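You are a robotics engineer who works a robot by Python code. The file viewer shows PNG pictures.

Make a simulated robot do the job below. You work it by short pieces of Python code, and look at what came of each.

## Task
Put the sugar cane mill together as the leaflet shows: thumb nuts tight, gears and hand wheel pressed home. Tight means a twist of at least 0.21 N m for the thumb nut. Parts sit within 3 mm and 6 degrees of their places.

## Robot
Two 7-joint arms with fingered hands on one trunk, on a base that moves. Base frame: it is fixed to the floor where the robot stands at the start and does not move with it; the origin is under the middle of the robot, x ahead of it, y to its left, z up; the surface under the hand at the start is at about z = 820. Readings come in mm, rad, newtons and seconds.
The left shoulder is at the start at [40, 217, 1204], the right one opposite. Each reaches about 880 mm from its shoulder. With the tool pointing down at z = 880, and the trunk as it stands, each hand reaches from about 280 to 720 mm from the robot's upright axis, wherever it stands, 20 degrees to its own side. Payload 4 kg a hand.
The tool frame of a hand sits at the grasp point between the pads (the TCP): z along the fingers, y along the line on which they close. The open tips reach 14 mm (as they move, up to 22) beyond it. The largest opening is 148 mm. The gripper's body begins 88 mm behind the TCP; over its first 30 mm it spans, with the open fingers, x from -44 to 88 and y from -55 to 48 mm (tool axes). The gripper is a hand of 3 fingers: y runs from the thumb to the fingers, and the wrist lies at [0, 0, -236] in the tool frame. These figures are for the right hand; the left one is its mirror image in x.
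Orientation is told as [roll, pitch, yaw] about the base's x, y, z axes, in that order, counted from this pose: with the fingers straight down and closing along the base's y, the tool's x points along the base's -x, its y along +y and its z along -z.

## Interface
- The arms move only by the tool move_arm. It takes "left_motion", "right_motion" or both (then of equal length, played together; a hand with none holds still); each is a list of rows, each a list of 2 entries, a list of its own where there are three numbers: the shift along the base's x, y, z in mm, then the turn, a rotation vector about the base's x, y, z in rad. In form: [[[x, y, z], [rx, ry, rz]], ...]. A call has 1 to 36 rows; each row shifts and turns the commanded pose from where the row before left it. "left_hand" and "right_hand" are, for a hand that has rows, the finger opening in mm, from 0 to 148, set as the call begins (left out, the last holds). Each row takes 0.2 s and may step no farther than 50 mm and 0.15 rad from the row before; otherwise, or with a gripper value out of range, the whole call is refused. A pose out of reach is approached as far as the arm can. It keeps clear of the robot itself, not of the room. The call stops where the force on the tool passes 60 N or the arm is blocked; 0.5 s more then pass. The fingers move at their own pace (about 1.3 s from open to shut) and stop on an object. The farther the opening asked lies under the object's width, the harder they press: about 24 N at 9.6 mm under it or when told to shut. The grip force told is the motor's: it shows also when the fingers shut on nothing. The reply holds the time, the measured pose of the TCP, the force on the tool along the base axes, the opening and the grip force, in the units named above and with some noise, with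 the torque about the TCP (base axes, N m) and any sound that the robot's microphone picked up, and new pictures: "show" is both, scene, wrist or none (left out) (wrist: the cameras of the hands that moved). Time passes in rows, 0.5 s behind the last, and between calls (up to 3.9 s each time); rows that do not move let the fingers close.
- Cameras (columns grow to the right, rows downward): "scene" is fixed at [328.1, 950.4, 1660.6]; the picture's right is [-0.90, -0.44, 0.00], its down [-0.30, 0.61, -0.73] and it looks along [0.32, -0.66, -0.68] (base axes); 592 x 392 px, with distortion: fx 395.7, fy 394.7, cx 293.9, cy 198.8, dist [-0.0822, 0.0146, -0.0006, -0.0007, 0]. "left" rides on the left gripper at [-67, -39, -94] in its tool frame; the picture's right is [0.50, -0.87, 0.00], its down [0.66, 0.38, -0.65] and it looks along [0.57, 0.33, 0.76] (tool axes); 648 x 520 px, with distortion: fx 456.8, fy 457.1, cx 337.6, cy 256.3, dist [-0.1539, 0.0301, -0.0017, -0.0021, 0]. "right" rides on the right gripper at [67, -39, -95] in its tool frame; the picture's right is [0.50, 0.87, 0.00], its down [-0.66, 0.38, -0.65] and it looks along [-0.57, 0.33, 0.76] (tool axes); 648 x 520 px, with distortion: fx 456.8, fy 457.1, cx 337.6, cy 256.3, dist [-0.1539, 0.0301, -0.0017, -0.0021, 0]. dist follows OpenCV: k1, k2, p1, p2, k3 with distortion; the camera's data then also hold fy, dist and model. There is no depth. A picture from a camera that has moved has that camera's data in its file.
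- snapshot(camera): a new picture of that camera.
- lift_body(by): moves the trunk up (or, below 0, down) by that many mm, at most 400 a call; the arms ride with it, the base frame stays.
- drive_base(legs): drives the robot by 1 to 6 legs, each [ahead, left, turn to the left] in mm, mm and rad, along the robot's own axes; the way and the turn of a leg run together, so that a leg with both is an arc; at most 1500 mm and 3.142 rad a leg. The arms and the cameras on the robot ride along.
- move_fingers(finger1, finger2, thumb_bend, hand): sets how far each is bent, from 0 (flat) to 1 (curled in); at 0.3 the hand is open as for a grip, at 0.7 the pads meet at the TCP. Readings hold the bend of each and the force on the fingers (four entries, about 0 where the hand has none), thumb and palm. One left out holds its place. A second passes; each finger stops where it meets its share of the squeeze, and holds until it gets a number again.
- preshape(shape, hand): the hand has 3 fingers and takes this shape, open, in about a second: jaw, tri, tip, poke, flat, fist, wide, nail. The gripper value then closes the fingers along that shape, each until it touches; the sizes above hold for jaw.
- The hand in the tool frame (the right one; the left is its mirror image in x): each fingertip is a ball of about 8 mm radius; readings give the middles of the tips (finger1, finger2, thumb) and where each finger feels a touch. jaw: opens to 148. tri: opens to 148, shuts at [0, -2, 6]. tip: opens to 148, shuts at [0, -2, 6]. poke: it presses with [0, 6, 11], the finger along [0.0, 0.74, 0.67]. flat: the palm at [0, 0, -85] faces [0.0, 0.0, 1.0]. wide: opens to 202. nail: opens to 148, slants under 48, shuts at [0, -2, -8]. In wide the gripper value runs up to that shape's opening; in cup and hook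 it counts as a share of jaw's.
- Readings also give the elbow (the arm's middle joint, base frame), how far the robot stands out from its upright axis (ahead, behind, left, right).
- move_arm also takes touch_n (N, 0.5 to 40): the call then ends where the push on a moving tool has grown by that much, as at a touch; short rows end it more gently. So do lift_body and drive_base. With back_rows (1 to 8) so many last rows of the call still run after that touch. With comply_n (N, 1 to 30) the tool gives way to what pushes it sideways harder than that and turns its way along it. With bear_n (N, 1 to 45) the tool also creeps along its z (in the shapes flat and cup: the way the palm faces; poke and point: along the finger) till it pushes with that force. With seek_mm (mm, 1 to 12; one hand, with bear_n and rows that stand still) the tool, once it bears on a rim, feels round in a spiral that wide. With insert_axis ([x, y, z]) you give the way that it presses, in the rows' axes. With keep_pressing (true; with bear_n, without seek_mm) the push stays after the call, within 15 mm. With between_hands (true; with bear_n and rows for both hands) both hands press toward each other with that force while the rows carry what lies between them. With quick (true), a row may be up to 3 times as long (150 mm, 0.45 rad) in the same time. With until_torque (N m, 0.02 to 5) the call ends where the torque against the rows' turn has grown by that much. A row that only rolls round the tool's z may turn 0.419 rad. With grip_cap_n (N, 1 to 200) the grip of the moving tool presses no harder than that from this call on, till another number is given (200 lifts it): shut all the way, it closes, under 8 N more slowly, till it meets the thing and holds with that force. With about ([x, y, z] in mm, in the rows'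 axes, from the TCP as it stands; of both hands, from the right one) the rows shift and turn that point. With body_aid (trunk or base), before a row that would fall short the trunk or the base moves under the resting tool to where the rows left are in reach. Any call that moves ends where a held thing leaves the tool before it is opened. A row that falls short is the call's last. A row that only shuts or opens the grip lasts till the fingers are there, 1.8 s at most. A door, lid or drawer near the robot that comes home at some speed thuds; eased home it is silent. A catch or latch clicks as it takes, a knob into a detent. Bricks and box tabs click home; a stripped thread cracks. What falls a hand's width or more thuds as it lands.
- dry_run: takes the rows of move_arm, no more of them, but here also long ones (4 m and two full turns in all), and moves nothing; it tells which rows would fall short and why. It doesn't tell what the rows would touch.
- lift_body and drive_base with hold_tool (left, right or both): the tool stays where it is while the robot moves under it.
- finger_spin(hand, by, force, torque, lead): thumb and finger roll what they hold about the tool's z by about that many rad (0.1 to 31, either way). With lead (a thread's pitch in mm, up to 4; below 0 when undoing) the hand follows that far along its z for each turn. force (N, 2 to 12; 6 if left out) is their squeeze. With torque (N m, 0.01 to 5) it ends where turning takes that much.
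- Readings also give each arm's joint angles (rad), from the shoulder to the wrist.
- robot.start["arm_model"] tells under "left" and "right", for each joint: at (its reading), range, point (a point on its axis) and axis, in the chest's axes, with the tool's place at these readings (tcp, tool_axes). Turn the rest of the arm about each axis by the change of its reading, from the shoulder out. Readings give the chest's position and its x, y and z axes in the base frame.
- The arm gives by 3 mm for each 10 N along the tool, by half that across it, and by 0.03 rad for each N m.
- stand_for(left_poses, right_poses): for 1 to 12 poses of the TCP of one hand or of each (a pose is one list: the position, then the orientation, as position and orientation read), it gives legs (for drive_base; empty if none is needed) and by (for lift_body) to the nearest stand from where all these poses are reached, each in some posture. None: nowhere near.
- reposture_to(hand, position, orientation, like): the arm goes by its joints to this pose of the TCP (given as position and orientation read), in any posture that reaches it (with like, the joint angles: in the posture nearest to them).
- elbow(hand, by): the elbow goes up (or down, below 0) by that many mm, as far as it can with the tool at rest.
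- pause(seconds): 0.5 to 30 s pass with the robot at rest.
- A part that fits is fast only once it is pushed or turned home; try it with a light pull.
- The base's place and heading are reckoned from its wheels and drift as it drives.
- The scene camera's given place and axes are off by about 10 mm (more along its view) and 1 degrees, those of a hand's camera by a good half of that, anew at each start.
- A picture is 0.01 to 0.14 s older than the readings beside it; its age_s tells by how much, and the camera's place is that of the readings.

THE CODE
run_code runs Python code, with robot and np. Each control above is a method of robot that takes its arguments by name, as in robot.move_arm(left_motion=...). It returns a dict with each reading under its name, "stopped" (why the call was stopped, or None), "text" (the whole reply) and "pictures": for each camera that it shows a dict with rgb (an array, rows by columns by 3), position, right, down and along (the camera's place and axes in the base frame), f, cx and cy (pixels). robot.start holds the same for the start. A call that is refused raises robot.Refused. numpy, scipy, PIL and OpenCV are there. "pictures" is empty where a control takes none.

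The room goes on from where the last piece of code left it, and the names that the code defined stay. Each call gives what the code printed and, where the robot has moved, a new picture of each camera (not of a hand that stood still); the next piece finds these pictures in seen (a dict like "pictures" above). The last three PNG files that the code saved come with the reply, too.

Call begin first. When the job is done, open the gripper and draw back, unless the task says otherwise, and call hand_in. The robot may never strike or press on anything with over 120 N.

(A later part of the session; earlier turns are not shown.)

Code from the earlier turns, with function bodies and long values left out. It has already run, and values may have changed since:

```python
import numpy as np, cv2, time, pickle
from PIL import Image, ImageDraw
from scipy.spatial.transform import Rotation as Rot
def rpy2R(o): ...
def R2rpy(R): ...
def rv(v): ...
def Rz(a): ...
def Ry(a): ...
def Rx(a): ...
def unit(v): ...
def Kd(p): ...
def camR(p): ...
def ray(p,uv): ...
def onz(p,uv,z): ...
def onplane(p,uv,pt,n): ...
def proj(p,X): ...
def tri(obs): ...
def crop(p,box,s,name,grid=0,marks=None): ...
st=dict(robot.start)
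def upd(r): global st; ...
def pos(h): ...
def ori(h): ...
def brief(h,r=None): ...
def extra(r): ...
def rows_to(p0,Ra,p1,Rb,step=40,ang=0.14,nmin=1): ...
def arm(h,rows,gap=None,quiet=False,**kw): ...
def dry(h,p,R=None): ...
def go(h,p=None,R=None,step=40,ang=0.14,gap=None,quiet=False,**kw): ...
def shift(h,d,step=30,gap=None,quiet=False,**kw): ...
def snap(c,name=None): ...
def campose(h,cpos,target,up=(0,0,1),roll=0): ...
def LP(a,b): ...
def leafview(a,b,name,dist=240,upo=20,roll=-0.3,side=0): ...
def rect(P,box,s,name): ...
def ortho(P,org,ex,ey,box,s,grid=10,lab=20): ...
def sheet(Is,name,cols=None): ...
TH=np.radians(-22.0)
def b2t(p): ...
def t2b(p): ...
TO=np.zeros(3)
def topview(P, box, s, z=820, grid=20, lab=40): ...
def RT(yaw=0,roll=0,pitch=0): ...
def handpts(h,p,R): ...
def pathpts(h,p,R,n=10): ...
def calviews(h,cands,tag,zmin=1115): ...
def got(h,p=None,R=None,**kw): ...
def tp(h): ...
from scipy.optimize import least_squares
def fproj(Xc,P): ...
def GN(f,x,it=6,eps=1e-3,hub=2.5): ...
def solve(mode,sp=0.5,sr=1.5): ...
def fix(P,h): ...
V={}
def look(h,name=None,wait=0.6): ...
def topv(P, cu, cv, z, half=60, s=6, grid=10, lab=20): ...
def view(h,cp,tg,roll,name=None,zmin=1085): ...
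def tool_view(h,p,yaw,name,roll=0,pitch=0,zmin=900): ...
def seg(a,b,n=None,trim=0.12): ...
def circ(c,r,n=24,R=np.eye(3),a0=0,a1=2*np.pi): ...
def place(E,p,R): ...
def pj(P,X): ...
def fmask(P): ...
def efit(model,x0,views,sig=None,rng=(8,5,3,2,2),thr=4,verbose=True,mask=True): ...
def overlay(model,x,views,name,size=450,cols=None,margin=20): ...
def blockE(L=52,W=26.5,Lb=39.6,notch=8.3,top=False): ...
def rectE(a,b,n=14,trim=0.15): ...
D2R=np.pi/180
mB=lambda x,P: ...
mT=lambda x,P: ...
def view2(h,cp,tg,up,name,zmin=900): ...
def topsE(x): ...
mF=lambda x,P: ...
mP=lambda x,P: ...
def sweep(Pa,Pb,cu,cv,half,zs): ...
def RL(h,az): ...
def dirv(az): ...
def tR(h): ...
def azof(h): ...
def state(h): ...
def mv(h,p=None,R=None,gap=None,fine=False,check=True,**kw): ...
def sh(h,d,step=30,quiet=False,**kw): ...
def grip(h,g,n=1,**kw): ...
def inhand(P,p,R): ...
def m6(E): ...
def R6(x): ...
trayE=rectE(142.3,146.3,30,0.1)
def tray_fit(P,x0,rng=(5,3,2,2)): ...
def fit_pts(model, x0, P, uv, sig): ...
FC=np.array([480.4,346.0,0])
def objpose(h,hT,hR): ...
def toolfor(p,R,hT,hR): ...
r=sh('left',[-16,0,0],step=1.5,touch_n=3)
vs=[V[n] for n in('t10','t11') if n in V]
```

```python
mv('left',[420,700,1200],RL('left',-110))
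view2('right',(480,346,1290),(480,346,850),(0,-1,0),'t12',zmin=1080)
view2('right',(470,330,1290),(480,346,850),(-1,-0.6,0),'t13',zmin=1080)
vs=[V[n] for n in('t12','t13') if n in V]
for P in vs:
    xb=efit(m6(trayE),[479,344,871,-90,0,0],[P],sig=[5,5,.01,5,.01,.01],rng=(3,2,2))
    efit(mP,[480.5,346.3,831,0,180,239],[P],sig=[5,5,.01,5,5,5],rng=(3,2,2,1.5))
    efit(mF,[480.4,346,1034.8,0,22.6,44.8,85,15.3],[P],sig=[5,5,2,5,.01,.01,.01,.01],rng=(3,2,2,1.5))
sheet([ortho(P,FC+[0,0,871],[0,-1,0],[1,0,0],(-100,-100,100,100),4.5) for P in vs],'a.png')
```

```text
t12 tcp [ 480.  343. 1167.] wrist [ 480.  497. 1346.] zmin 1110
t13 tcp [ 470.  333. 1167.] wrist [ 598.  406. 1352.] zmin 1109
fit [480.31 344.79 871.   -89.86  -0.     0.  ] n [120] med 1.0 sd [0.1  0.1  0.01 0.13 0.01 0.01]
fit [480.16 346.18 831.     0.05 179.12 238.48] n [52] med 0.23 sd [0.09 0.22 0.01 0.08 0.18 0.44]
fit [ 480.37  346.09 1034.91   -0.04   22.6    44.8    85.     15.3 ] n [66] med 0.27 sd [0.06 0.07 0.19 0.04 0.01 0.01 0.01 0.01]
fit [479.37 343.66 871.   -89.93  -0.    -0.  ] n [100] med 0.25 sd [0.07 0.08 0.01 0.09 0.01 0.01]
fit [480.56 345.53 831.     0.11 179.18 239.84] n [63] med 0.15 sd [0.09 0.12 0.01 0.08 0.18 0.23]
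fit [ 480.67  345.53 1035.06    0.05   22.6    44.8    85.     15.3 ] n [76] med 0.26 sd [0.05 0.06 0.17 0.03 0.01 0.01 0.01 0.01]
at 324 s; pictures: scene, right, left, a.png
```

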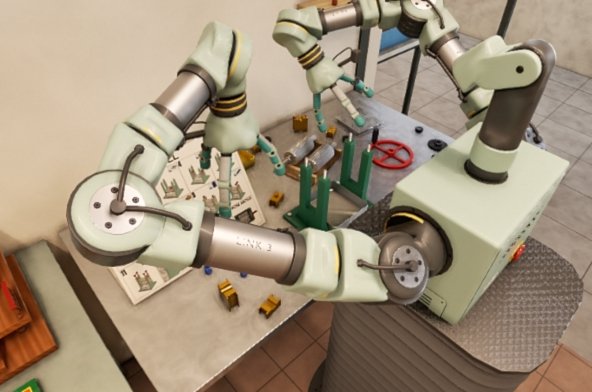

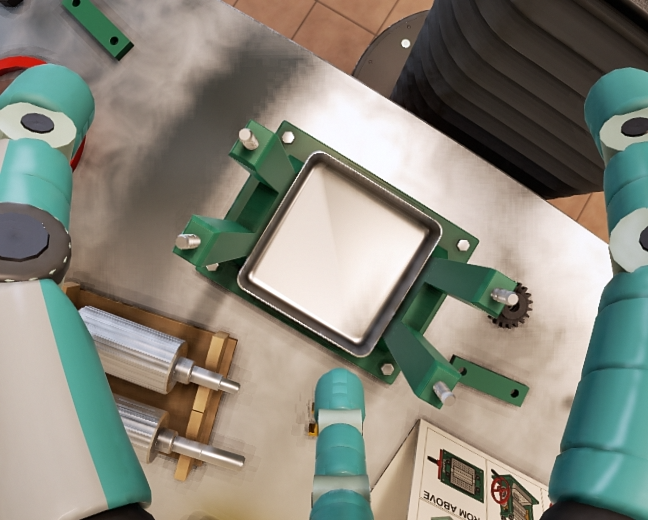

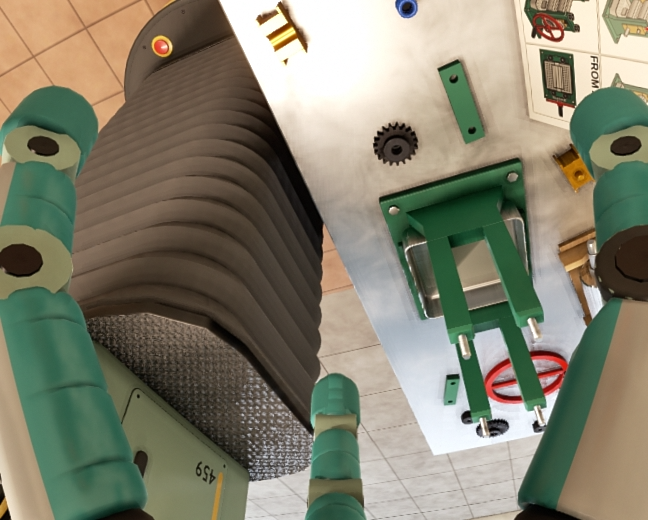

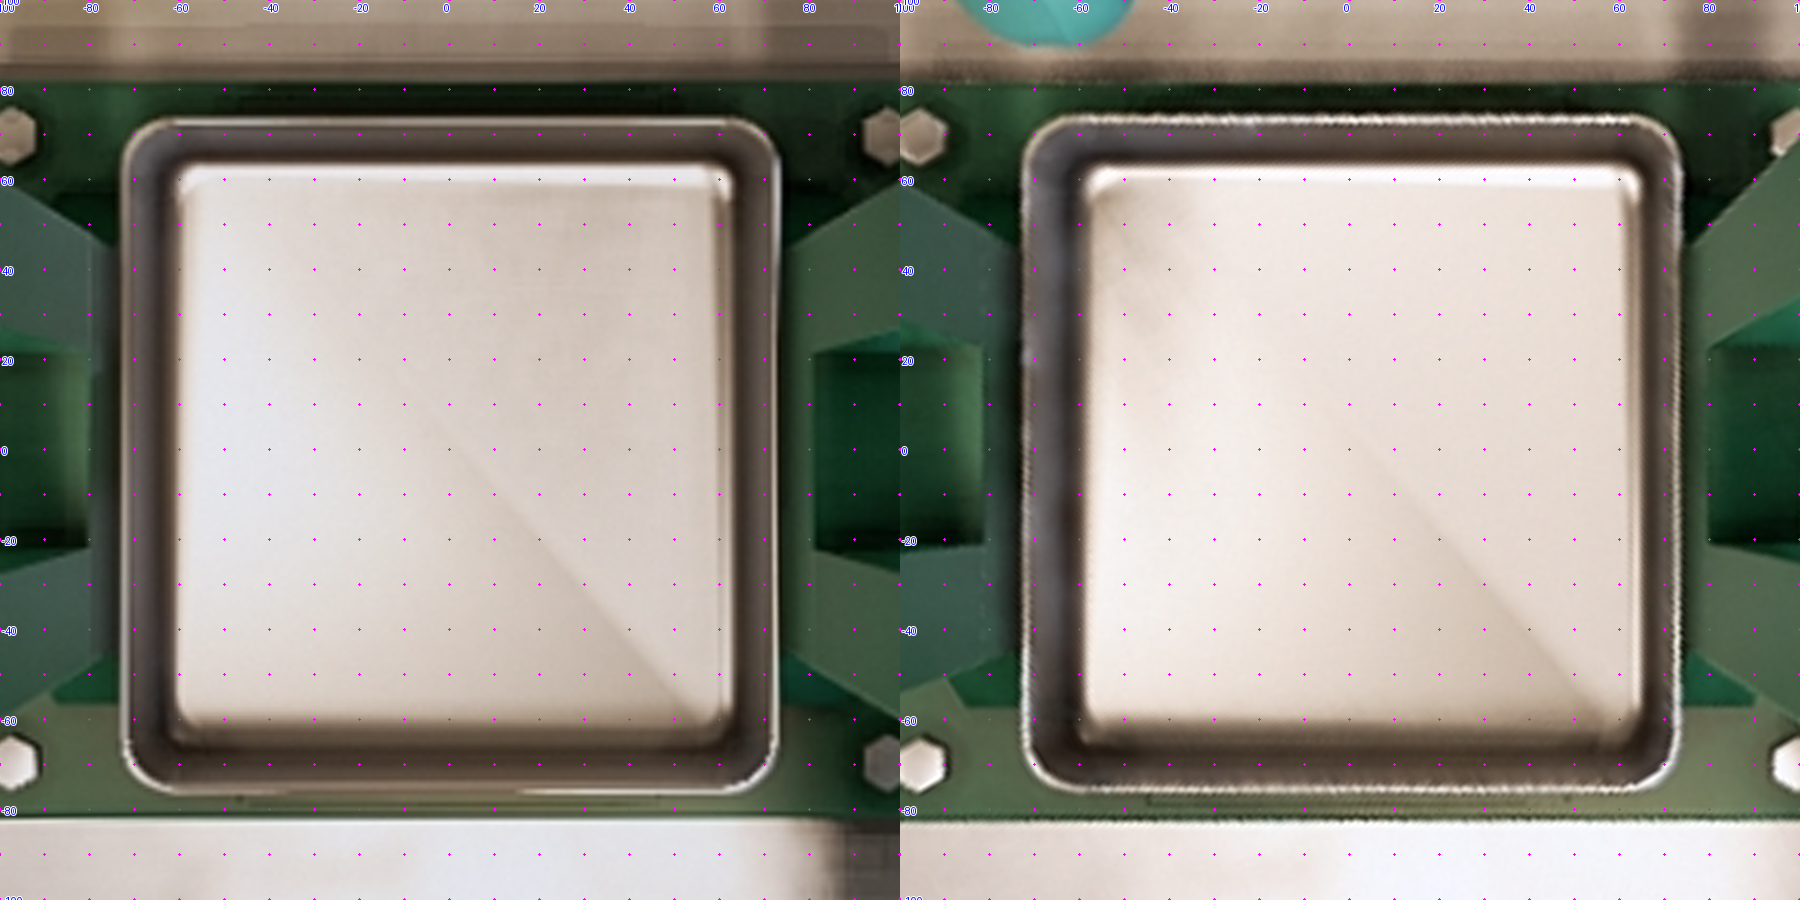

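```python
def base_t():
    x,y,hd=st['robot x, y, heading']; p=b2t([x,y,0]); return p[0],p[1],np.degrees(hd-TH)
def drive_to(u,v,hd,order='vtu'):
    u0,v0,h0=base_t(); legs=[]; h=h0
    for o in order:
        if o=='t': 
            if abs(hd-h)>0.3: legs.append([0.,0.,float((hd-h)*D2R)]); h=hd
        else:
            d=np.array([u-u0,0,0]) if o=='u' else np.array([0,v-v0,0]); d=d@Rz(h*D2R)
            if np.linalg.norm(d)>2: legs.append([float(d[0]),float(d[1]),0.])
    r=upd(robot.drive_base(legs=legs)); print(legs,r['stopped'],np.round(base_t(),1)); return r
FR=np.array([480.4,346.0,1034.9,0,22.6,44.8,85,15.3])
frameE=np.vstack([place(topsE(FR),[0,0,1034.9],np.eye(3)),place(rectE(179.2,239,20,0.08),[0,0,831],np.eye(3))])
mFr=lambda x,P: place(frameE,[x[0],x[1],x[2]],Rz(x[3]*D2R))
def reloc(vs,x0=None,rng=(10,7,5,3,2,2),apply=True,model=None):
    global TH,TO
    model=model or mFr
    x=efit(model,[480.4,346,0,0] if x0 is None else x0,vs,sig=[20,20,0.5,3],rng=rng); overlay(model,x,vs,'a.png',600)
    if apply:
        c=t2b([x[0],x[1],0]); TH=TH+x[3]*D2R; TO=c-Rz(TH)@FC
        for P in vs: V[P['name']]=dict(fix(P,P['hand']),name=P['name'])
        print('TH',np.degrees(TH),'TO',TO)
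    return x
print(base_t(), onz(V['t13'],[(330,3),(420,95),(600,235)],820))
mv('right',[400,180,1200],RL('right',30))
drive_to(90,230,20)
state('left'); state('right')
```

```text
(np.float64(69.21704971656504), np.float64(447.7312252105437), np.float64(0.28489956454179866)) [[254.524 199.068 820.   ]
 [290.669 332.991 820.   ]
 [309.307 588.279 820.   ]]
[[-1.0824637289637498, -217.69107330515342, 0.0], [0.0, 0.0, 0.3440934149601134], [19.61671180212904, -7.139899190153483, 0.0]] stopped in leg 3: the robot was blocked (the scanner: something stands in the base's way); the commanded pose is now the measured one [ 75.3 235.4  19.9]
l T [ 320.2  592.2 1201. ] az -90.0 z [ 0.001 -0.003 -1.   ] F [0.1 0.8 0.8] M [-0.03  0.01 -0.01] gap 145.3 grip 0.1 ff [0.0, 0.0, 0.0, 0.0, 0.0, 0.0] r [82.1 82.  81.6] q [ 2.27  0.93 -1.64  2.06 -1.77  2.25  0.56] elb [ 121.  773. 1359.]
r T [ 478.8   90.4 1199.3] az 49.8 z [-0.003 -0.001 -1.   ] F [-0.5  0.9 -0.9] M [-0.04  0.02  0.01] gap 147.1 grip 0.1 ff [0.0, 0.0, 0.1, 0.0, 0.0, 0.1] r [81.6 82.  82.2] q [ 2.38  1.   -1.74  2.13 -1.72  2.23  1.94] elb [ 436. -177. 1361.]
at 330 s; pictures: scene, right, left
```

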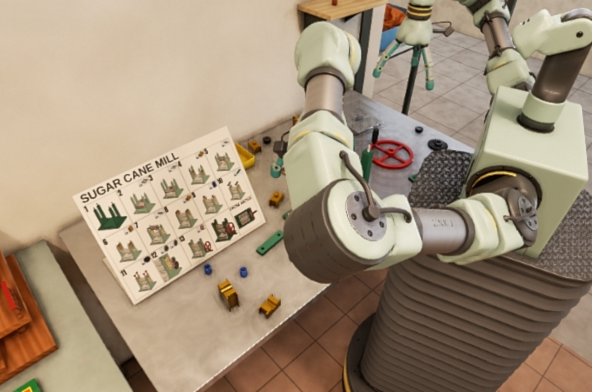

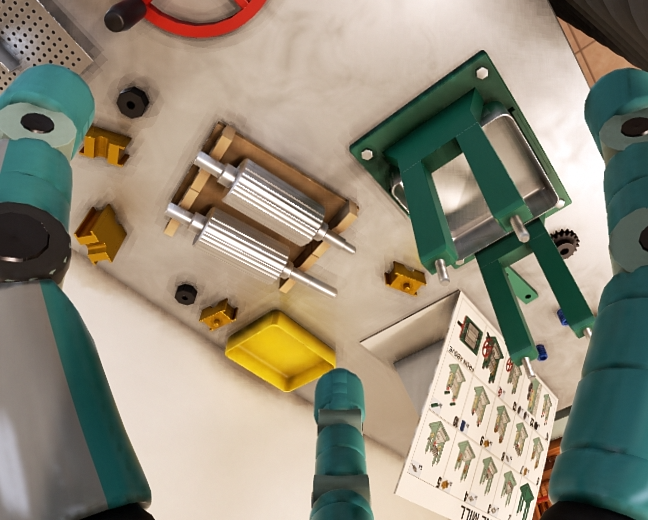

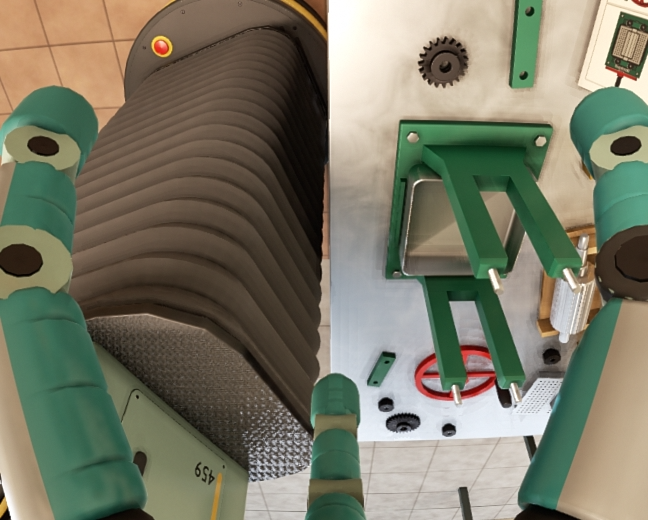

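```python
a=look('left','r0'); b=look('right','r1',wait=0)
c=view2('right',(470,330,1290),(480,346,850),(-1,-0.6,0),'r2',zmin=1080)
for P in (a,b,c): efit(mFr,[480.4,346,0,0],[P],sig=[20,20,0.5,3],rng=(10,7,5,3,2,2))
x=reloc([a,b,c],apply=False)
```

```text
r2 tcp [ 470.  333. 1167.] wrist [ 598.  406. 1352.] zmin 1112
fit [481.34 348.02   0.41  -0.22] n [114] med 0.5 sd [0.14 0.2  0.24 0.06]
fit [482.42 339.56   1.01  -0.01] n [96] med 0.26 sd [0.1  0.18 0.27 0.07]
fit [482.13 344.69   0.34  -0.14] n [145] med 0.24 sd [0.05 0.05 0.14 0.03]
fit [482.09 344.61   0.33  -0.12] n [117, 119, 145] med 0.47 sd [0.04 0.05 0.08 0.03]
at 334 s; pictures: scene, right, a.png
```

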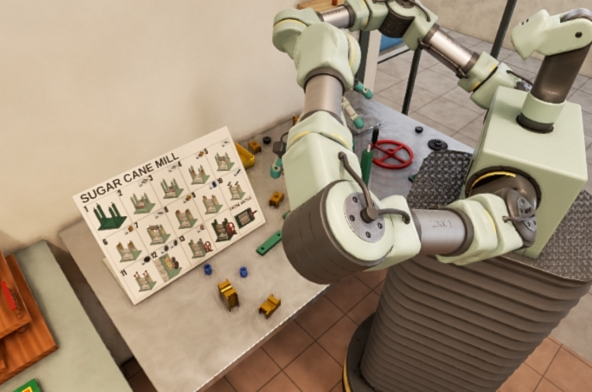

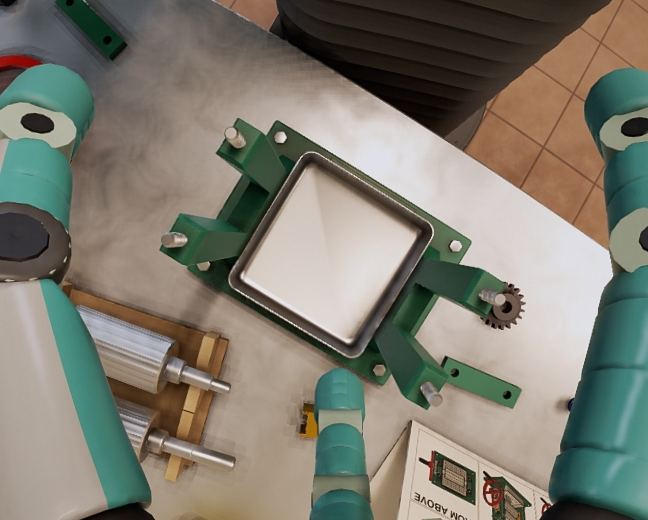

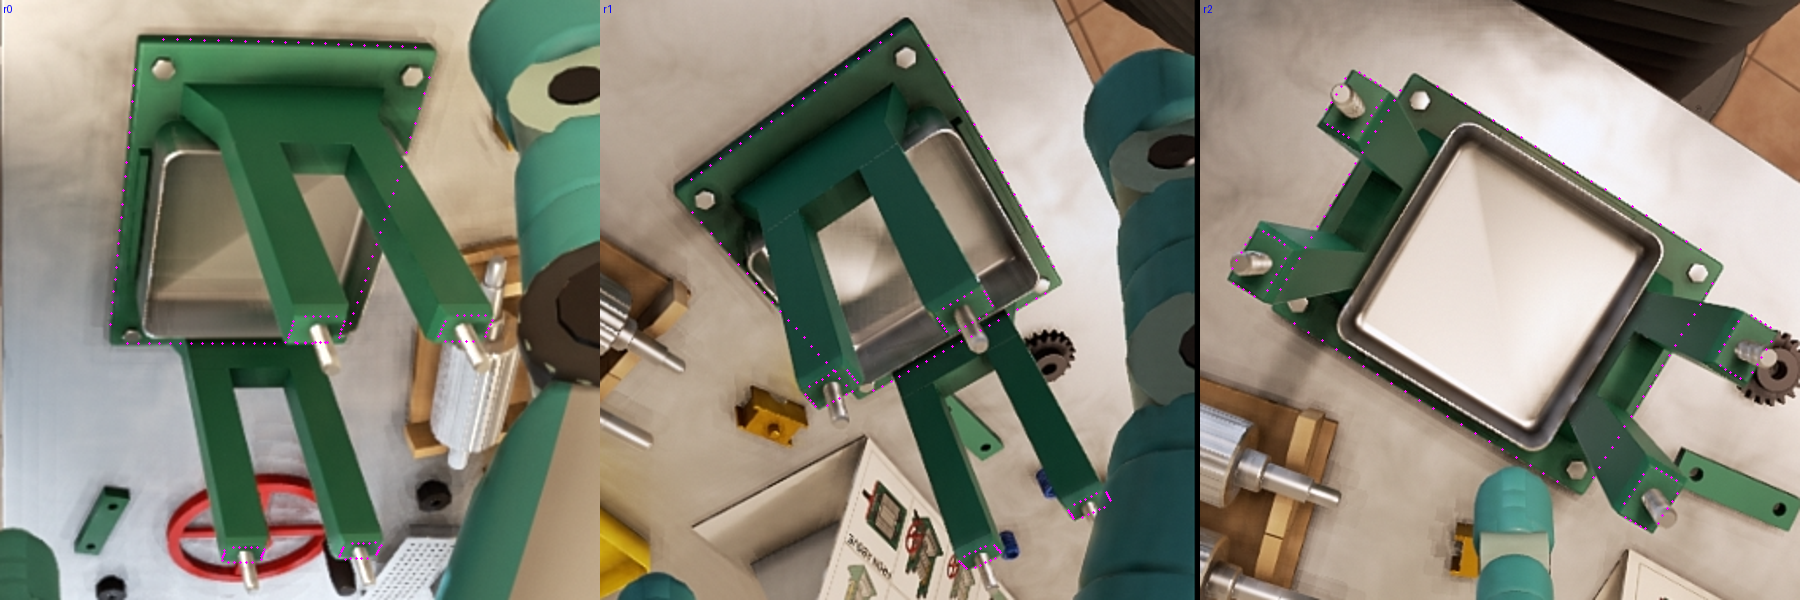

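```python
x=reloc([V['r2']],x0=[482.1,344.7,0,-0.14],rng=(3,2,2))
def tview(h,p,az,name,**kw):
    mv(h,p,RL(h,az),**kw); P=look(h,name,0.6); state(h); return P
mv('right',[480,150,1150],RL('right',30))
tview('right',[660,60,1020],10,'s0')
tview('right',[740,40,990],-0+60,'s1')
tview('right',[760,30,990],130,'s2')
tview('right',[760,0,990],220,'s3')
sheet([Image.fromarray(V[n]['rgb']) for n in ['s0','s1','s2','s3'] if n in V],'a.png',2)
```

```text
fit [482.13 344.69   0.34  -0.14] n [145] med 0.24 sd [0.05 0.05 0.14 0.03]
TH -22.135105950593474 TO [ 0.782 -0.506  0.   ]
r T [ 658.8   61.9 1022.3] az 10.4 z [-0.001 -0.005 -1.   ] F [ 0.2 -0.2 -0.2] M [-0.04 -0.02  0.02] gap 147.1 grip 0.0 ff [0.0, 0.0, 0.0, 0.1, 0.1, 0.1] r [81.6 82.  82.2] q [ 1.93  1.01 -1.92  1.7  -1.97  1.83  2.35] elb [ 482. -158. 1270.]
r T [739.5  39.8 990. ] az 60.0 z [-0.004  0.005 -1.   ] F [-0.3 -0.   0.8] M [-0.01 -0.05  0.  ] gap 147.1 grip 0.1 ff [0.0, 0.0, 0.1, 0.1, 0.0, 0.0] r [81.6 82.  82.2] q [ 1.85  0.89 -1.98  1.29 -1.87  1.72  1.23] elb [ 509. -121. 1262.]
r T [761.   30.5 990.6] az 129.9 z [-0.008  0.001 -1.   ] F [1.  0.7 0.3] M [-0.05 -0.02  0.01] gap 147.1 grip 0.0 ff [0.1, 0.1, 0.0, 0.0, 0.0, 0.0] r [81.6 82.  82.2] q [ 1.86  0.84 -2.05  1.15 -1.8   1.7  -0.09] elb [ 513. -100. 1262.]
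r T [760.8  -0.  988.9] az -140.0 z [-0.004  0.009 -1.   ] F [ 0.1 -0.4 -0.5] M [-0.02 -0.01 -0.01] gap 147.1 grip 0.0 ff [0.0, 0.0, 0.1, 0.1, 0.0, 0.1] r [81.6 82.  82.2] q [ 1.91  0.88 -2.15  1.15 -1.72  1.64 -1.7 ] elb [ 505. -118. 1271.]
at 349 s; pictures: scene, right, a.png
```

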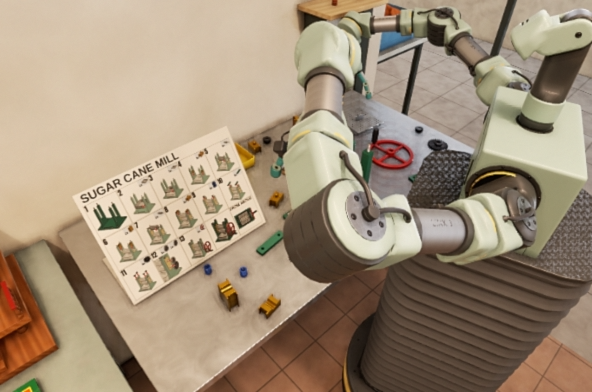

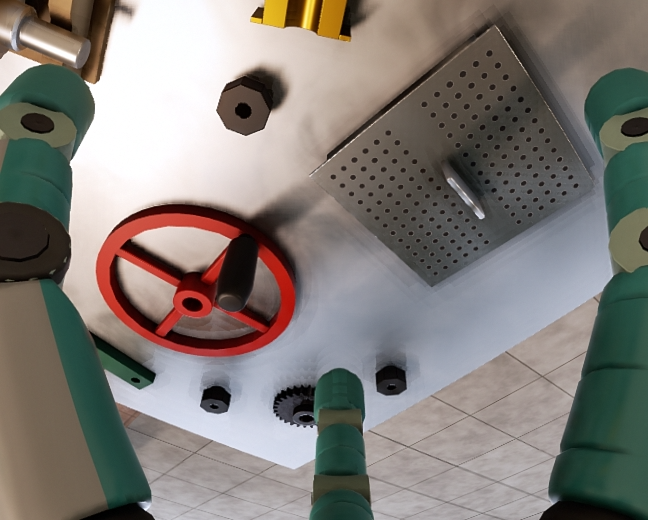

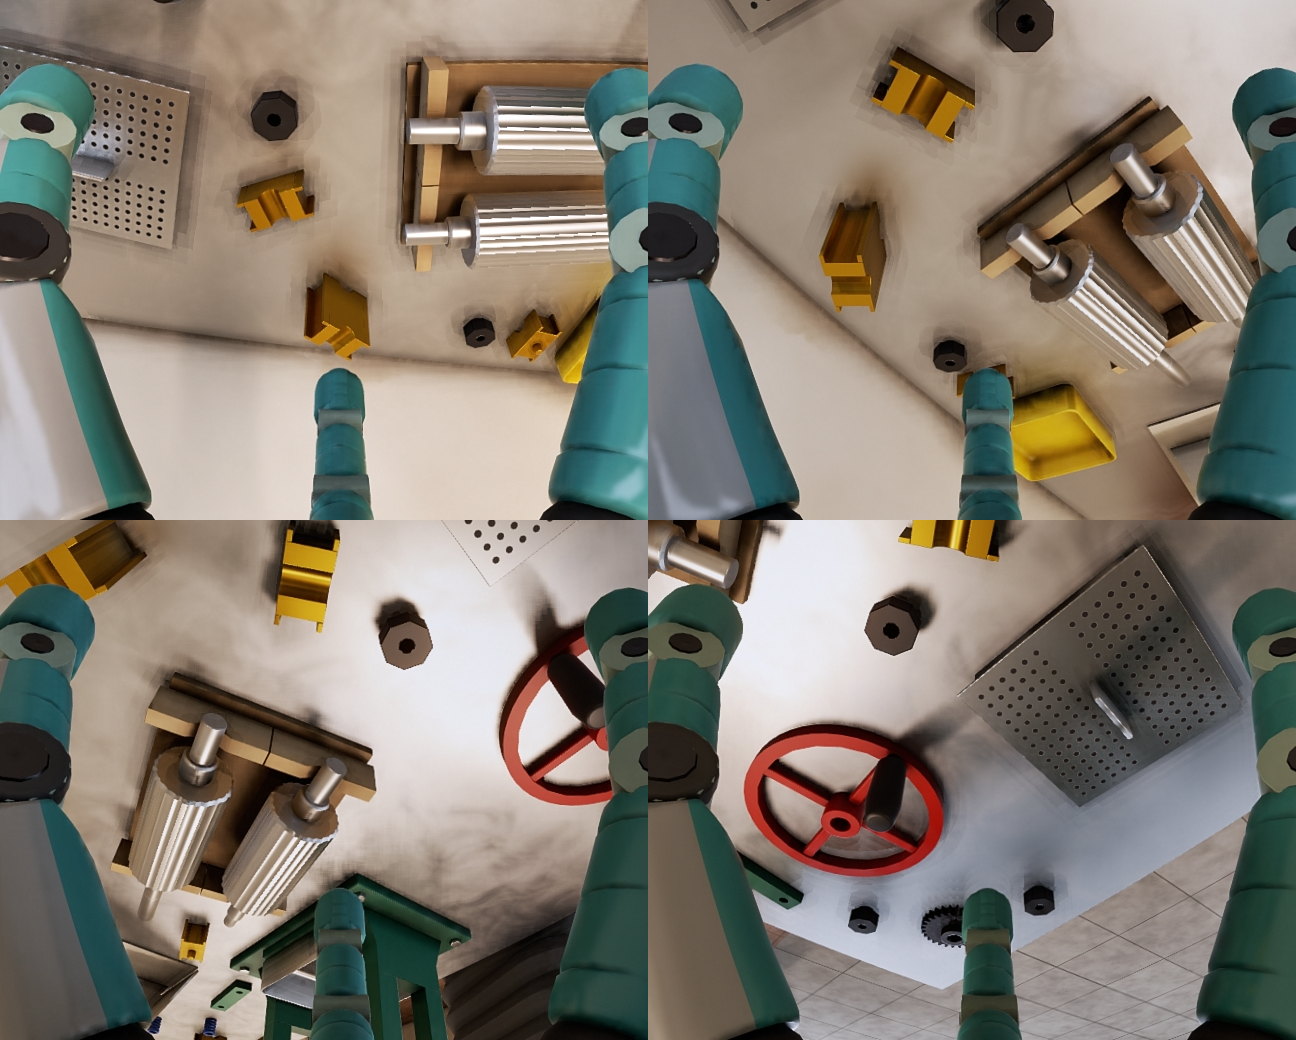

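```python
mv('right',[680,-60,980],RL('right',110))
tview('right',[660,-120,950],20,'s4')
print(tri([(V['s3'],(309,175)),(V['s0'],(190,92)),(V['s2'],(490,64))]),tri([(V['s3'],(496,25)),(V['s0'],(171,249))]))
print(onz(V['s3'],[(309,175),(496,25),(593,183),(432,287)],834))
```

```text
r T [ 658.2 -119.2  948.3] az 20.3 z [-0.007  0.007 -1.   ] F [-0.   0.1 -0.2] M [ 0.01 -0.03  0.  ] gap 147.1 grip 0.1 ff [0.0, 0.1, 0.0, 0.0, 0.0, 0.1] r [81.6 82.  82.2] q [ 1.86  1.34 -1.99  1.57 -2.02  1.71  1.78] elb [ 408. -246. 1226.]
(array([699.593, -28.02 , 839.561]), array([0.065, 0.059, 0.007])) (array([836.228, -44.97 , 840.149]), array([0.006, 0.006]))
[[ 696.828  -29.909  834.   ]
 [ 836.522  -47.395  834.   ]
 [ 820.057 -179.061  834.   ]
 [ 680.457 -166.484  834.   ]]
at 355 s; pictures: scene, right
```

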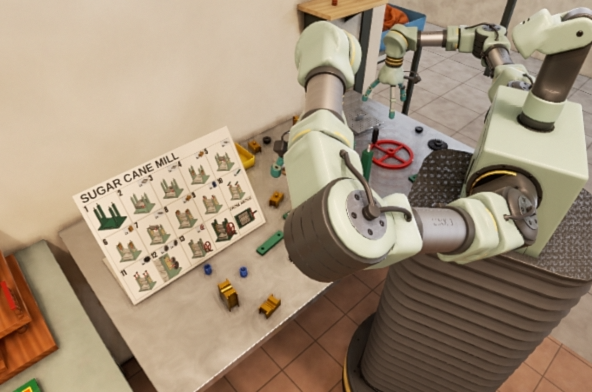

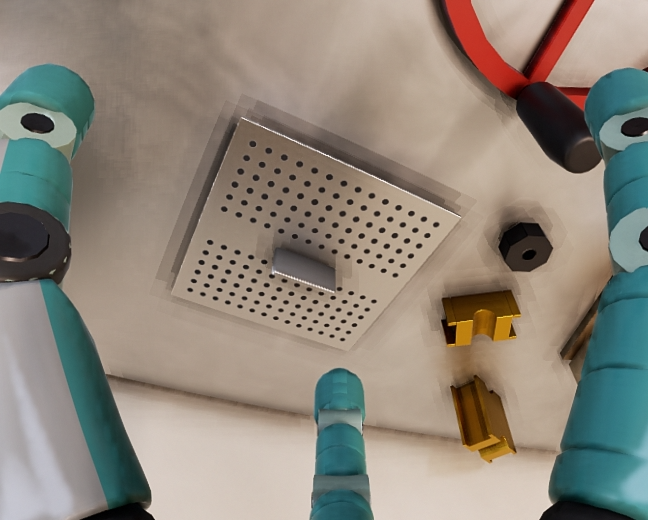

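```python
vs=[V[n] for n in['s0','s3','s4']]
xs=efit(mT,[760,-101,839.5,-7,137,133.5],vs,rng=(6,4,3,2,2)); I1=overlay(mT,xs,vs,None,500)
Rs=Rz(xs[3]*D2R)
I2=[ortho(V[n],np.r_[xs[:2],0]+Rs[:,0]*o,-Rs[:,1],[0,0,1],(-35,820,35,890),7) for n,o in[('s4',-2),('s3',2),('s0',-2)]]
sheet(I1+I2,'a.png',3)
vs=[V[n] for n in['s0','s1','s2','s4']]
print(onz(V['s2'],(305,57),845),onz(V['s1'],(275,102),845))
xl2=efit(mB,[*onz(V['s2'],(305,57),845),115,51.6,26.8,39.6,8.3],vs,sig=[9,9,3,9,.1,.1,.1,.1],rng=(10,8,5,3,2,2)); overlay(mB,xl2,vs,'b.png',400);
```

```text
fit [ 759.41 -103.01  838.68   -6.85  138.85  134.02] n [26, 50, 56] med 0.26 sd [0.06 0.05 0.08 0.07 0.11 0.09]
[779.703  34.81  845.   ] [777.452  36.524 845.   ]
fit [777.99  36.56 845.31 118.5   51.63  26.91  39.66   8.3 ] n [72, 72, 51, 52] med 0.28 sd [0.04 0.04 0.1  0.09 0.09 0.05 0.08 0.05]
at 355 s; pictures: a.png, b.png
```

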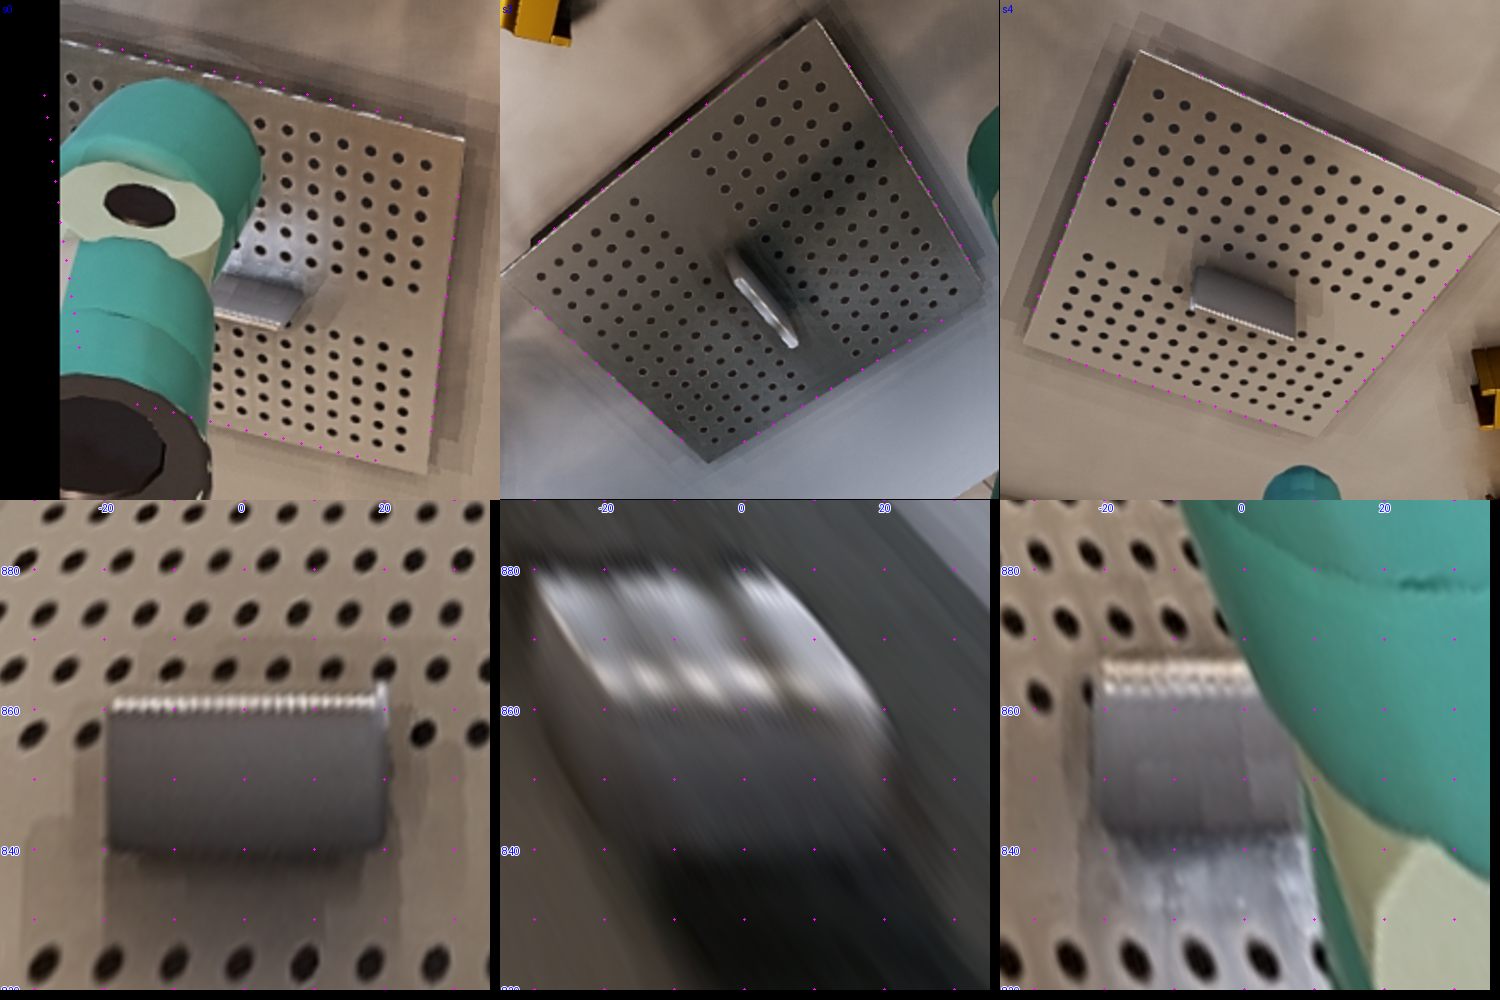

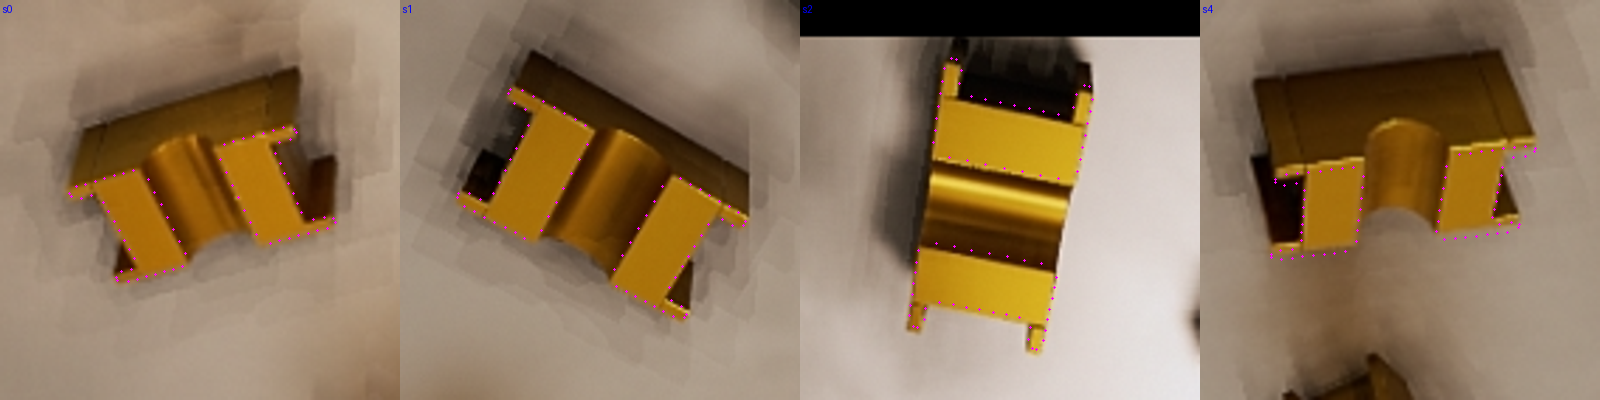

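```python
az=180+xs[3]; p=np.r_[xs[:2],0]-3.5*dirv(az)
mv('right',[690,-110,960],RL('right',100),gap=36)
mv('right',[700,-105,930],RL('right',az))
mv('right',p+[0,0,890],RL('right',az),fine=True); state('right')
P=look('right','s5')
tabE=rectE(4.5,40,8,0.1)
mTab=lambda x,P: place(tabE,x[:3],Rz(x[3]*D2R))
overlay(mTab,[*xs[:2],861,xs[3]],[P],'a.png',700,margin=100);
```

```text
r T [ 763.4 -103.2  889.9] az 173.7 z [ 0.002 -0.    -1.   ] F [-0.5  0.7 -0.9] M [-0.01  0.02 -0.05] gap 35.7 grip 0.0 ff [0.0, 0.1, 0.0, 0.0, 0.0, 0.0] r [25.5 25.  26.1] q [ 1.68  0.99 -2.09  0.99 -1.7   1.47 -1.08] elb [ 495. -150. 1208.]
at 363 s; pictures: scene, right, a.png
```

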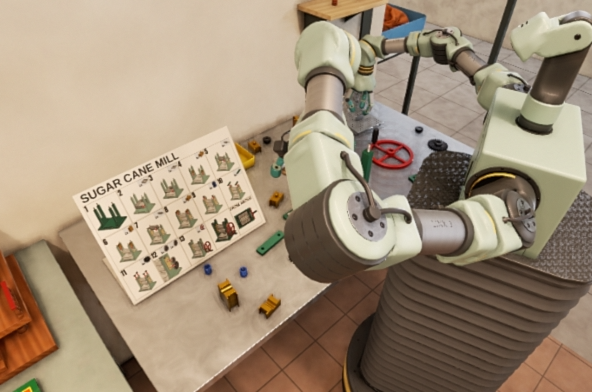

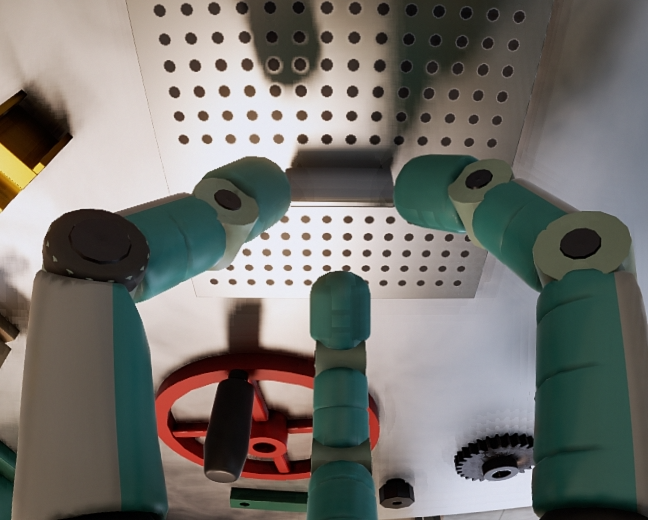

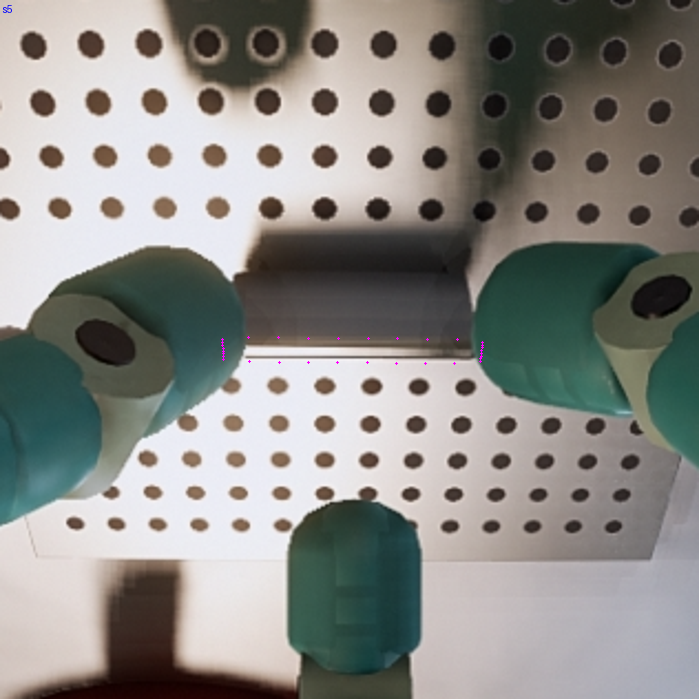

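```python
def blobs(P,amin=12,amax=260):
    g=cv2.cvtColor(P['rgb'],cv2.COLOR_RGB2GRAY).astype(float); bg=cv2.morphologyEx(g,cv2.MORPH_CLOSE,np.ones((19,19)))
    m=(g<0.62*bg).astype(np.uint8); n,l,s_,c=cv2.connectedComponentsWithStats(m)
    ok=(s_[:,4]>amin)&(s_[:,4]<amax)&(s_[:,4]>0.6*s_[:,2]*s_[:,3])&(s_[:,2]<2.2*s_[:,3])&(s_[:,3]<2*s_[:,2]); return c[ok]
H=(onz(V['s4'],blobs(V['s4']),xs[2])-xs[:3])@Rs; H=H[(abs(H[:,0])<68)&(abs(H[:,1])<66)]
print(len(H),np.sort(H[:,0]).round(1)[::6],np.sort(H[:,1]).round(1)[::6])
r=sh('right',[0,0,-32],step=6,touch_n=3)
grip('right',0,3,grip_cap_n=16)
sh('right',[0,0,12],step=4)
P=look('right','s6',1.0); state('right')
```

```text
163 [-58.2 -58.  -58.  -49.  -49.  -40.2 -40.1 -31.2 -31.1 -30.9 -22.3 -22.1 -13.3 -13.1  13.4  13.7  22.7  22.8  31.4  31.5  31.7  40.5  40.6  49.4  49.5  58.5
  58.6  58.7] [-56.2 -56.  -47.6 -47.4 -38.8 -38.7 -30.1 -30.  -21.4 -21.3 -12.7 -12.6  -4.   -3.9   4.7   4.8  13.5  13.7  22.1  22.3  30.9  31.1  39.6  39.7  48.2  48.6
  57.   57.1]
r T [ 763.6 -104.3  858.4] az 173.5 z [ 0.002 -0.    -1.   ] F [-0.7 -0.5  0. ] M [ 0.05  0.01 -0.01] gap 35.7 grip 0.0 ff [0.1, 0.0, 0.1, 0.0, 0.1, 0.0] r [25.5 25.  26.1] q [ 1.59  0.98 -2.07  0.95 -1.67  1.4  -1.07] elb [ 500. -148. 1191.]
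    {'stops so far': 1}
r T [ 763.  -104.3  858. ] az 173.5 z [ 0.001  0.001 -1.   ] F [0.5 0.5 0.2] M [-0.02  0.   -0.01] gap 0.1 grip 13.8 ff [0.1, 12.5, 0.1, 0.1, 14.2, 0.0] r [ 6.7 11.8  6.1] q [ 1.59  0.98 -2.07  0.96 -1.67  1.4  -1.07] elb [ 495. -149. 1192.]
    {'left_mean force': [0.01, 0.01, 0.13], 'right_mean force': [0.12, 0.27, 0.25], 'right_touch': [None, [-4.7, 3.7, 6.3], [-1.3, -1.9, 6.4]], 'stops so far': 1}
r T [ 762.7 -103.7  869.3] az 173.5 z [ 0.002 -0.    -1.   ] F [-0.8  0.6 -1.5] M [0.   0.   0.02] gap 0.0 grip 15.7 ff [0.0, 15.6, 0.1, 0.0, 0.0, 0.0] r [ 6.7 10.2  6.1] q [ 1.62  0.99 -2.08  0.97 -1.68  1.43 -1.06] elb [ 497. -149. 1196.]
    {'right_touch': [None, [-4.2, 3.7, 6.7], None], 'stops so far': 1}
r T [ 762.6 -103.7  869.3] az 173.5 z [ 0.002 -0.    -1.   ] F [ 0.1 -0.4 -1.9] M [ 0.    0.02 -0.01] gap 0.0 grip 16.1 ff [0.0, 15.5, 0.1, 0.1, 0.1, 0.1] r [ 6.7 10.2  6.1] q [ 1.62  0.99 -2.08  0.97 -1.68  1.43 -1.06] elb [ 497. -149. 1196.]
at 370 s; pictures: scene, right
```

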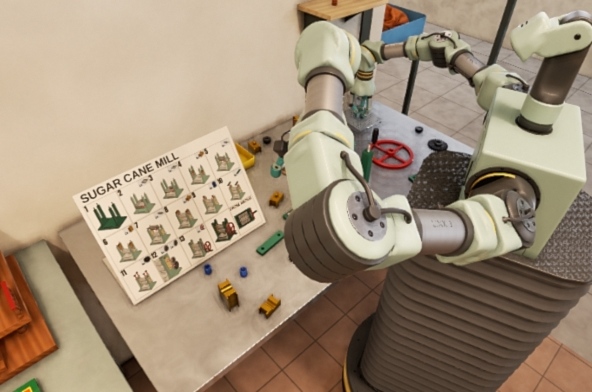

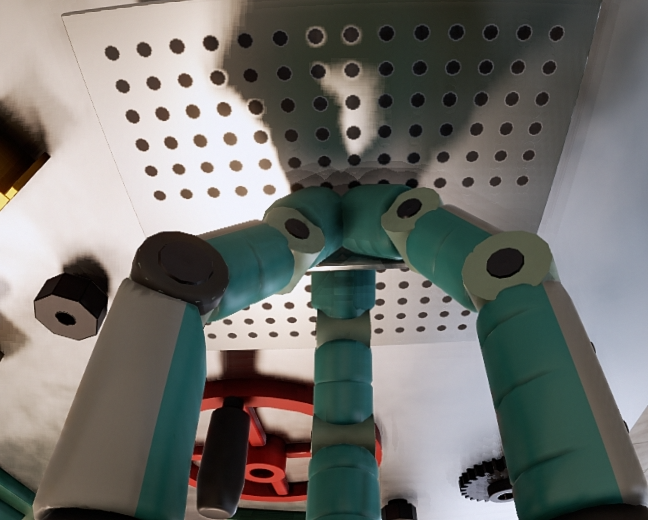

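```python
hu=np.r_[-(13.3+9.0*np.arange(6)),13.3+9.0*np.arange(6)]; hv=(np.arange(14)-6.5)*8.7
HG=np.array([[a,b,0] for a in hu for b in hv])
def sieve_fit(P,x0,gate=(14,8,4,2)):
    B=blobs(P); x=np.array(x0,float)
    for g in gate:
        u=pj(P,HG@R6(x).T+x[:3]); D=np.linalg.norm(B[:,None]-u[None],axis=2); j=D.argmin(1); ok=D.min(1)<g
        x=least_squares(lambda x:(pj(P,HG[j[ok]]@R6(x).T+x[:3])-B[ok]).ravel(),x,loss='soft_l1').x
    print('sieve',x.round(2),ok.sum(),len(B),D.min(1)[ok].mean().round(2)); return x
def sieve_search(P,x0):
    B=blobs(P); best=[]
    for du in np.arange(-6,6.1,1.5):
        for dv in np.arange(-4.5,4.6,1.5):
            for da in np.arange(-6,6.1,1.5):
                x=np.array(x0,float)+[du,dv,0,da,0,0]; u=pj(P,HG@R6(x).T+x[:3]); best.append((np.minimum(np.linalg.norm(B[:,None]-u[None],axis=2).min(1),10).mean(),x))
    return sieve_fit(P,min(best,key=lambda b:b[0])[1])
mS=m6(rectE(138.9,134,25,0.05))
x5=sieve_search(V['s5'],[*xs[:4],0,0])
x6=sieve_search(V['s6'],x5+[0,0,11,0,0,0]); overlay(mS,x6,[V['s6']],'a.png',900)
tips=tp('right')+np.array(st['right_fingertips'])@tR('right').T
print('tips in sieve frame',(tips-x6[:3])@R6(x6))
```

```text
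sieve [ 759.48 -102.8   839.64   -6.85   -0.02   -0.03] 133 142 0.2
sieve [ 758.13 -103.83  851.39   -3.64    0.09   -2.29] 112 126 0.29
tips in sieve frame [[ 8.047 -5.454 12.328]
 [-5.222  0.002 12.303]
 [ 7.491  5.933 10.998]]
at 370 s; pictures: a.png
```

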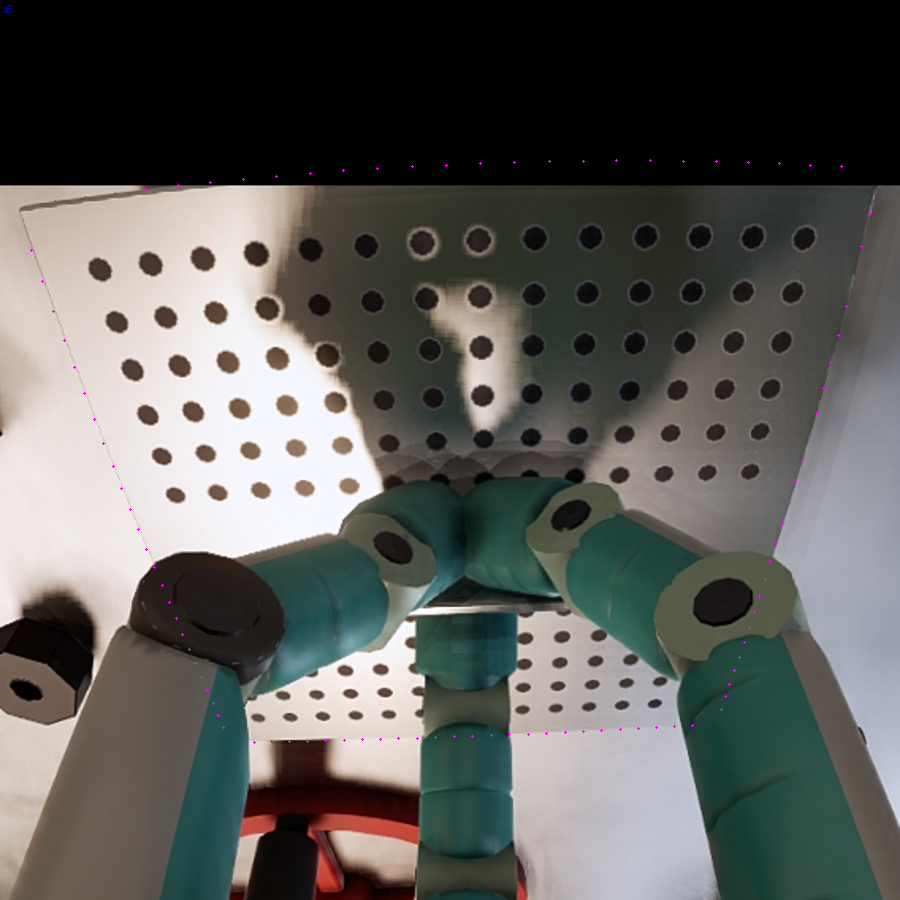

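```python
hT,hR=inhand(V['s6'],x6[:3],R6(x6))
mv('right',[735,-100,900],step=20); mv('right',[700,-80,975],step=30)
state('right')
mv('right',[560,130,1110],step=35)
p,R=toolfor(FC+[-0.6,0,1092],Rz(0),hT,hR); mv('right',p,R,step=30,fine=True)
P=look('right','s7',0); state('right')
def x_of(p,R):
    a=np.arctan2(R[1,0],R[0,0]); w=Rot.from_matrix(R@Rz(-a)).as_rotvec(); return np.r_[p,a/D2R,w[0]/D2R,w[1]/D2R]
x7=sieve_search(P,x_of(*objpose('right',hT,hR)))
```

```text
r T [699.3 -80.9 975.4] az 173.5 z [ 0.002 -0.005 -1.   ] F [-0.2 -0.2 -1.5] M [-0.01  0.04  0.03] gap 0.0 grip 16.0 ff [0.1, 15.3, 0.0, 0.0, 0.0, 0.0] r [ 6.7 10.2  6.1] q [ 2.    1.16 -2.17  1.45 -1.89  1.67 -0.86] elb [ 448. -206. 1257.]
r T [ 485.5  345.  1111.6] az 176.9 z [-0.039 -0.003 -0.999] F [ 0.3  0.  -2.1] M [0.01 0.04 0.01] gap 0.0 grip 16.6 ff [0.0, 14.9, 0.1, 0.0, 0.0, 0.0] r [ 6.7 10.2  6.1] q [ 2.05  0.35 -1.72  1.81 -1.66  1.79  0.21] elb [ 515.   64. 1360.]
sieve [ 480.07  344.25 1093.82    0.07    0.1    -0.14] 108 119 0.27
at 379 s; pictures: scene, right
```

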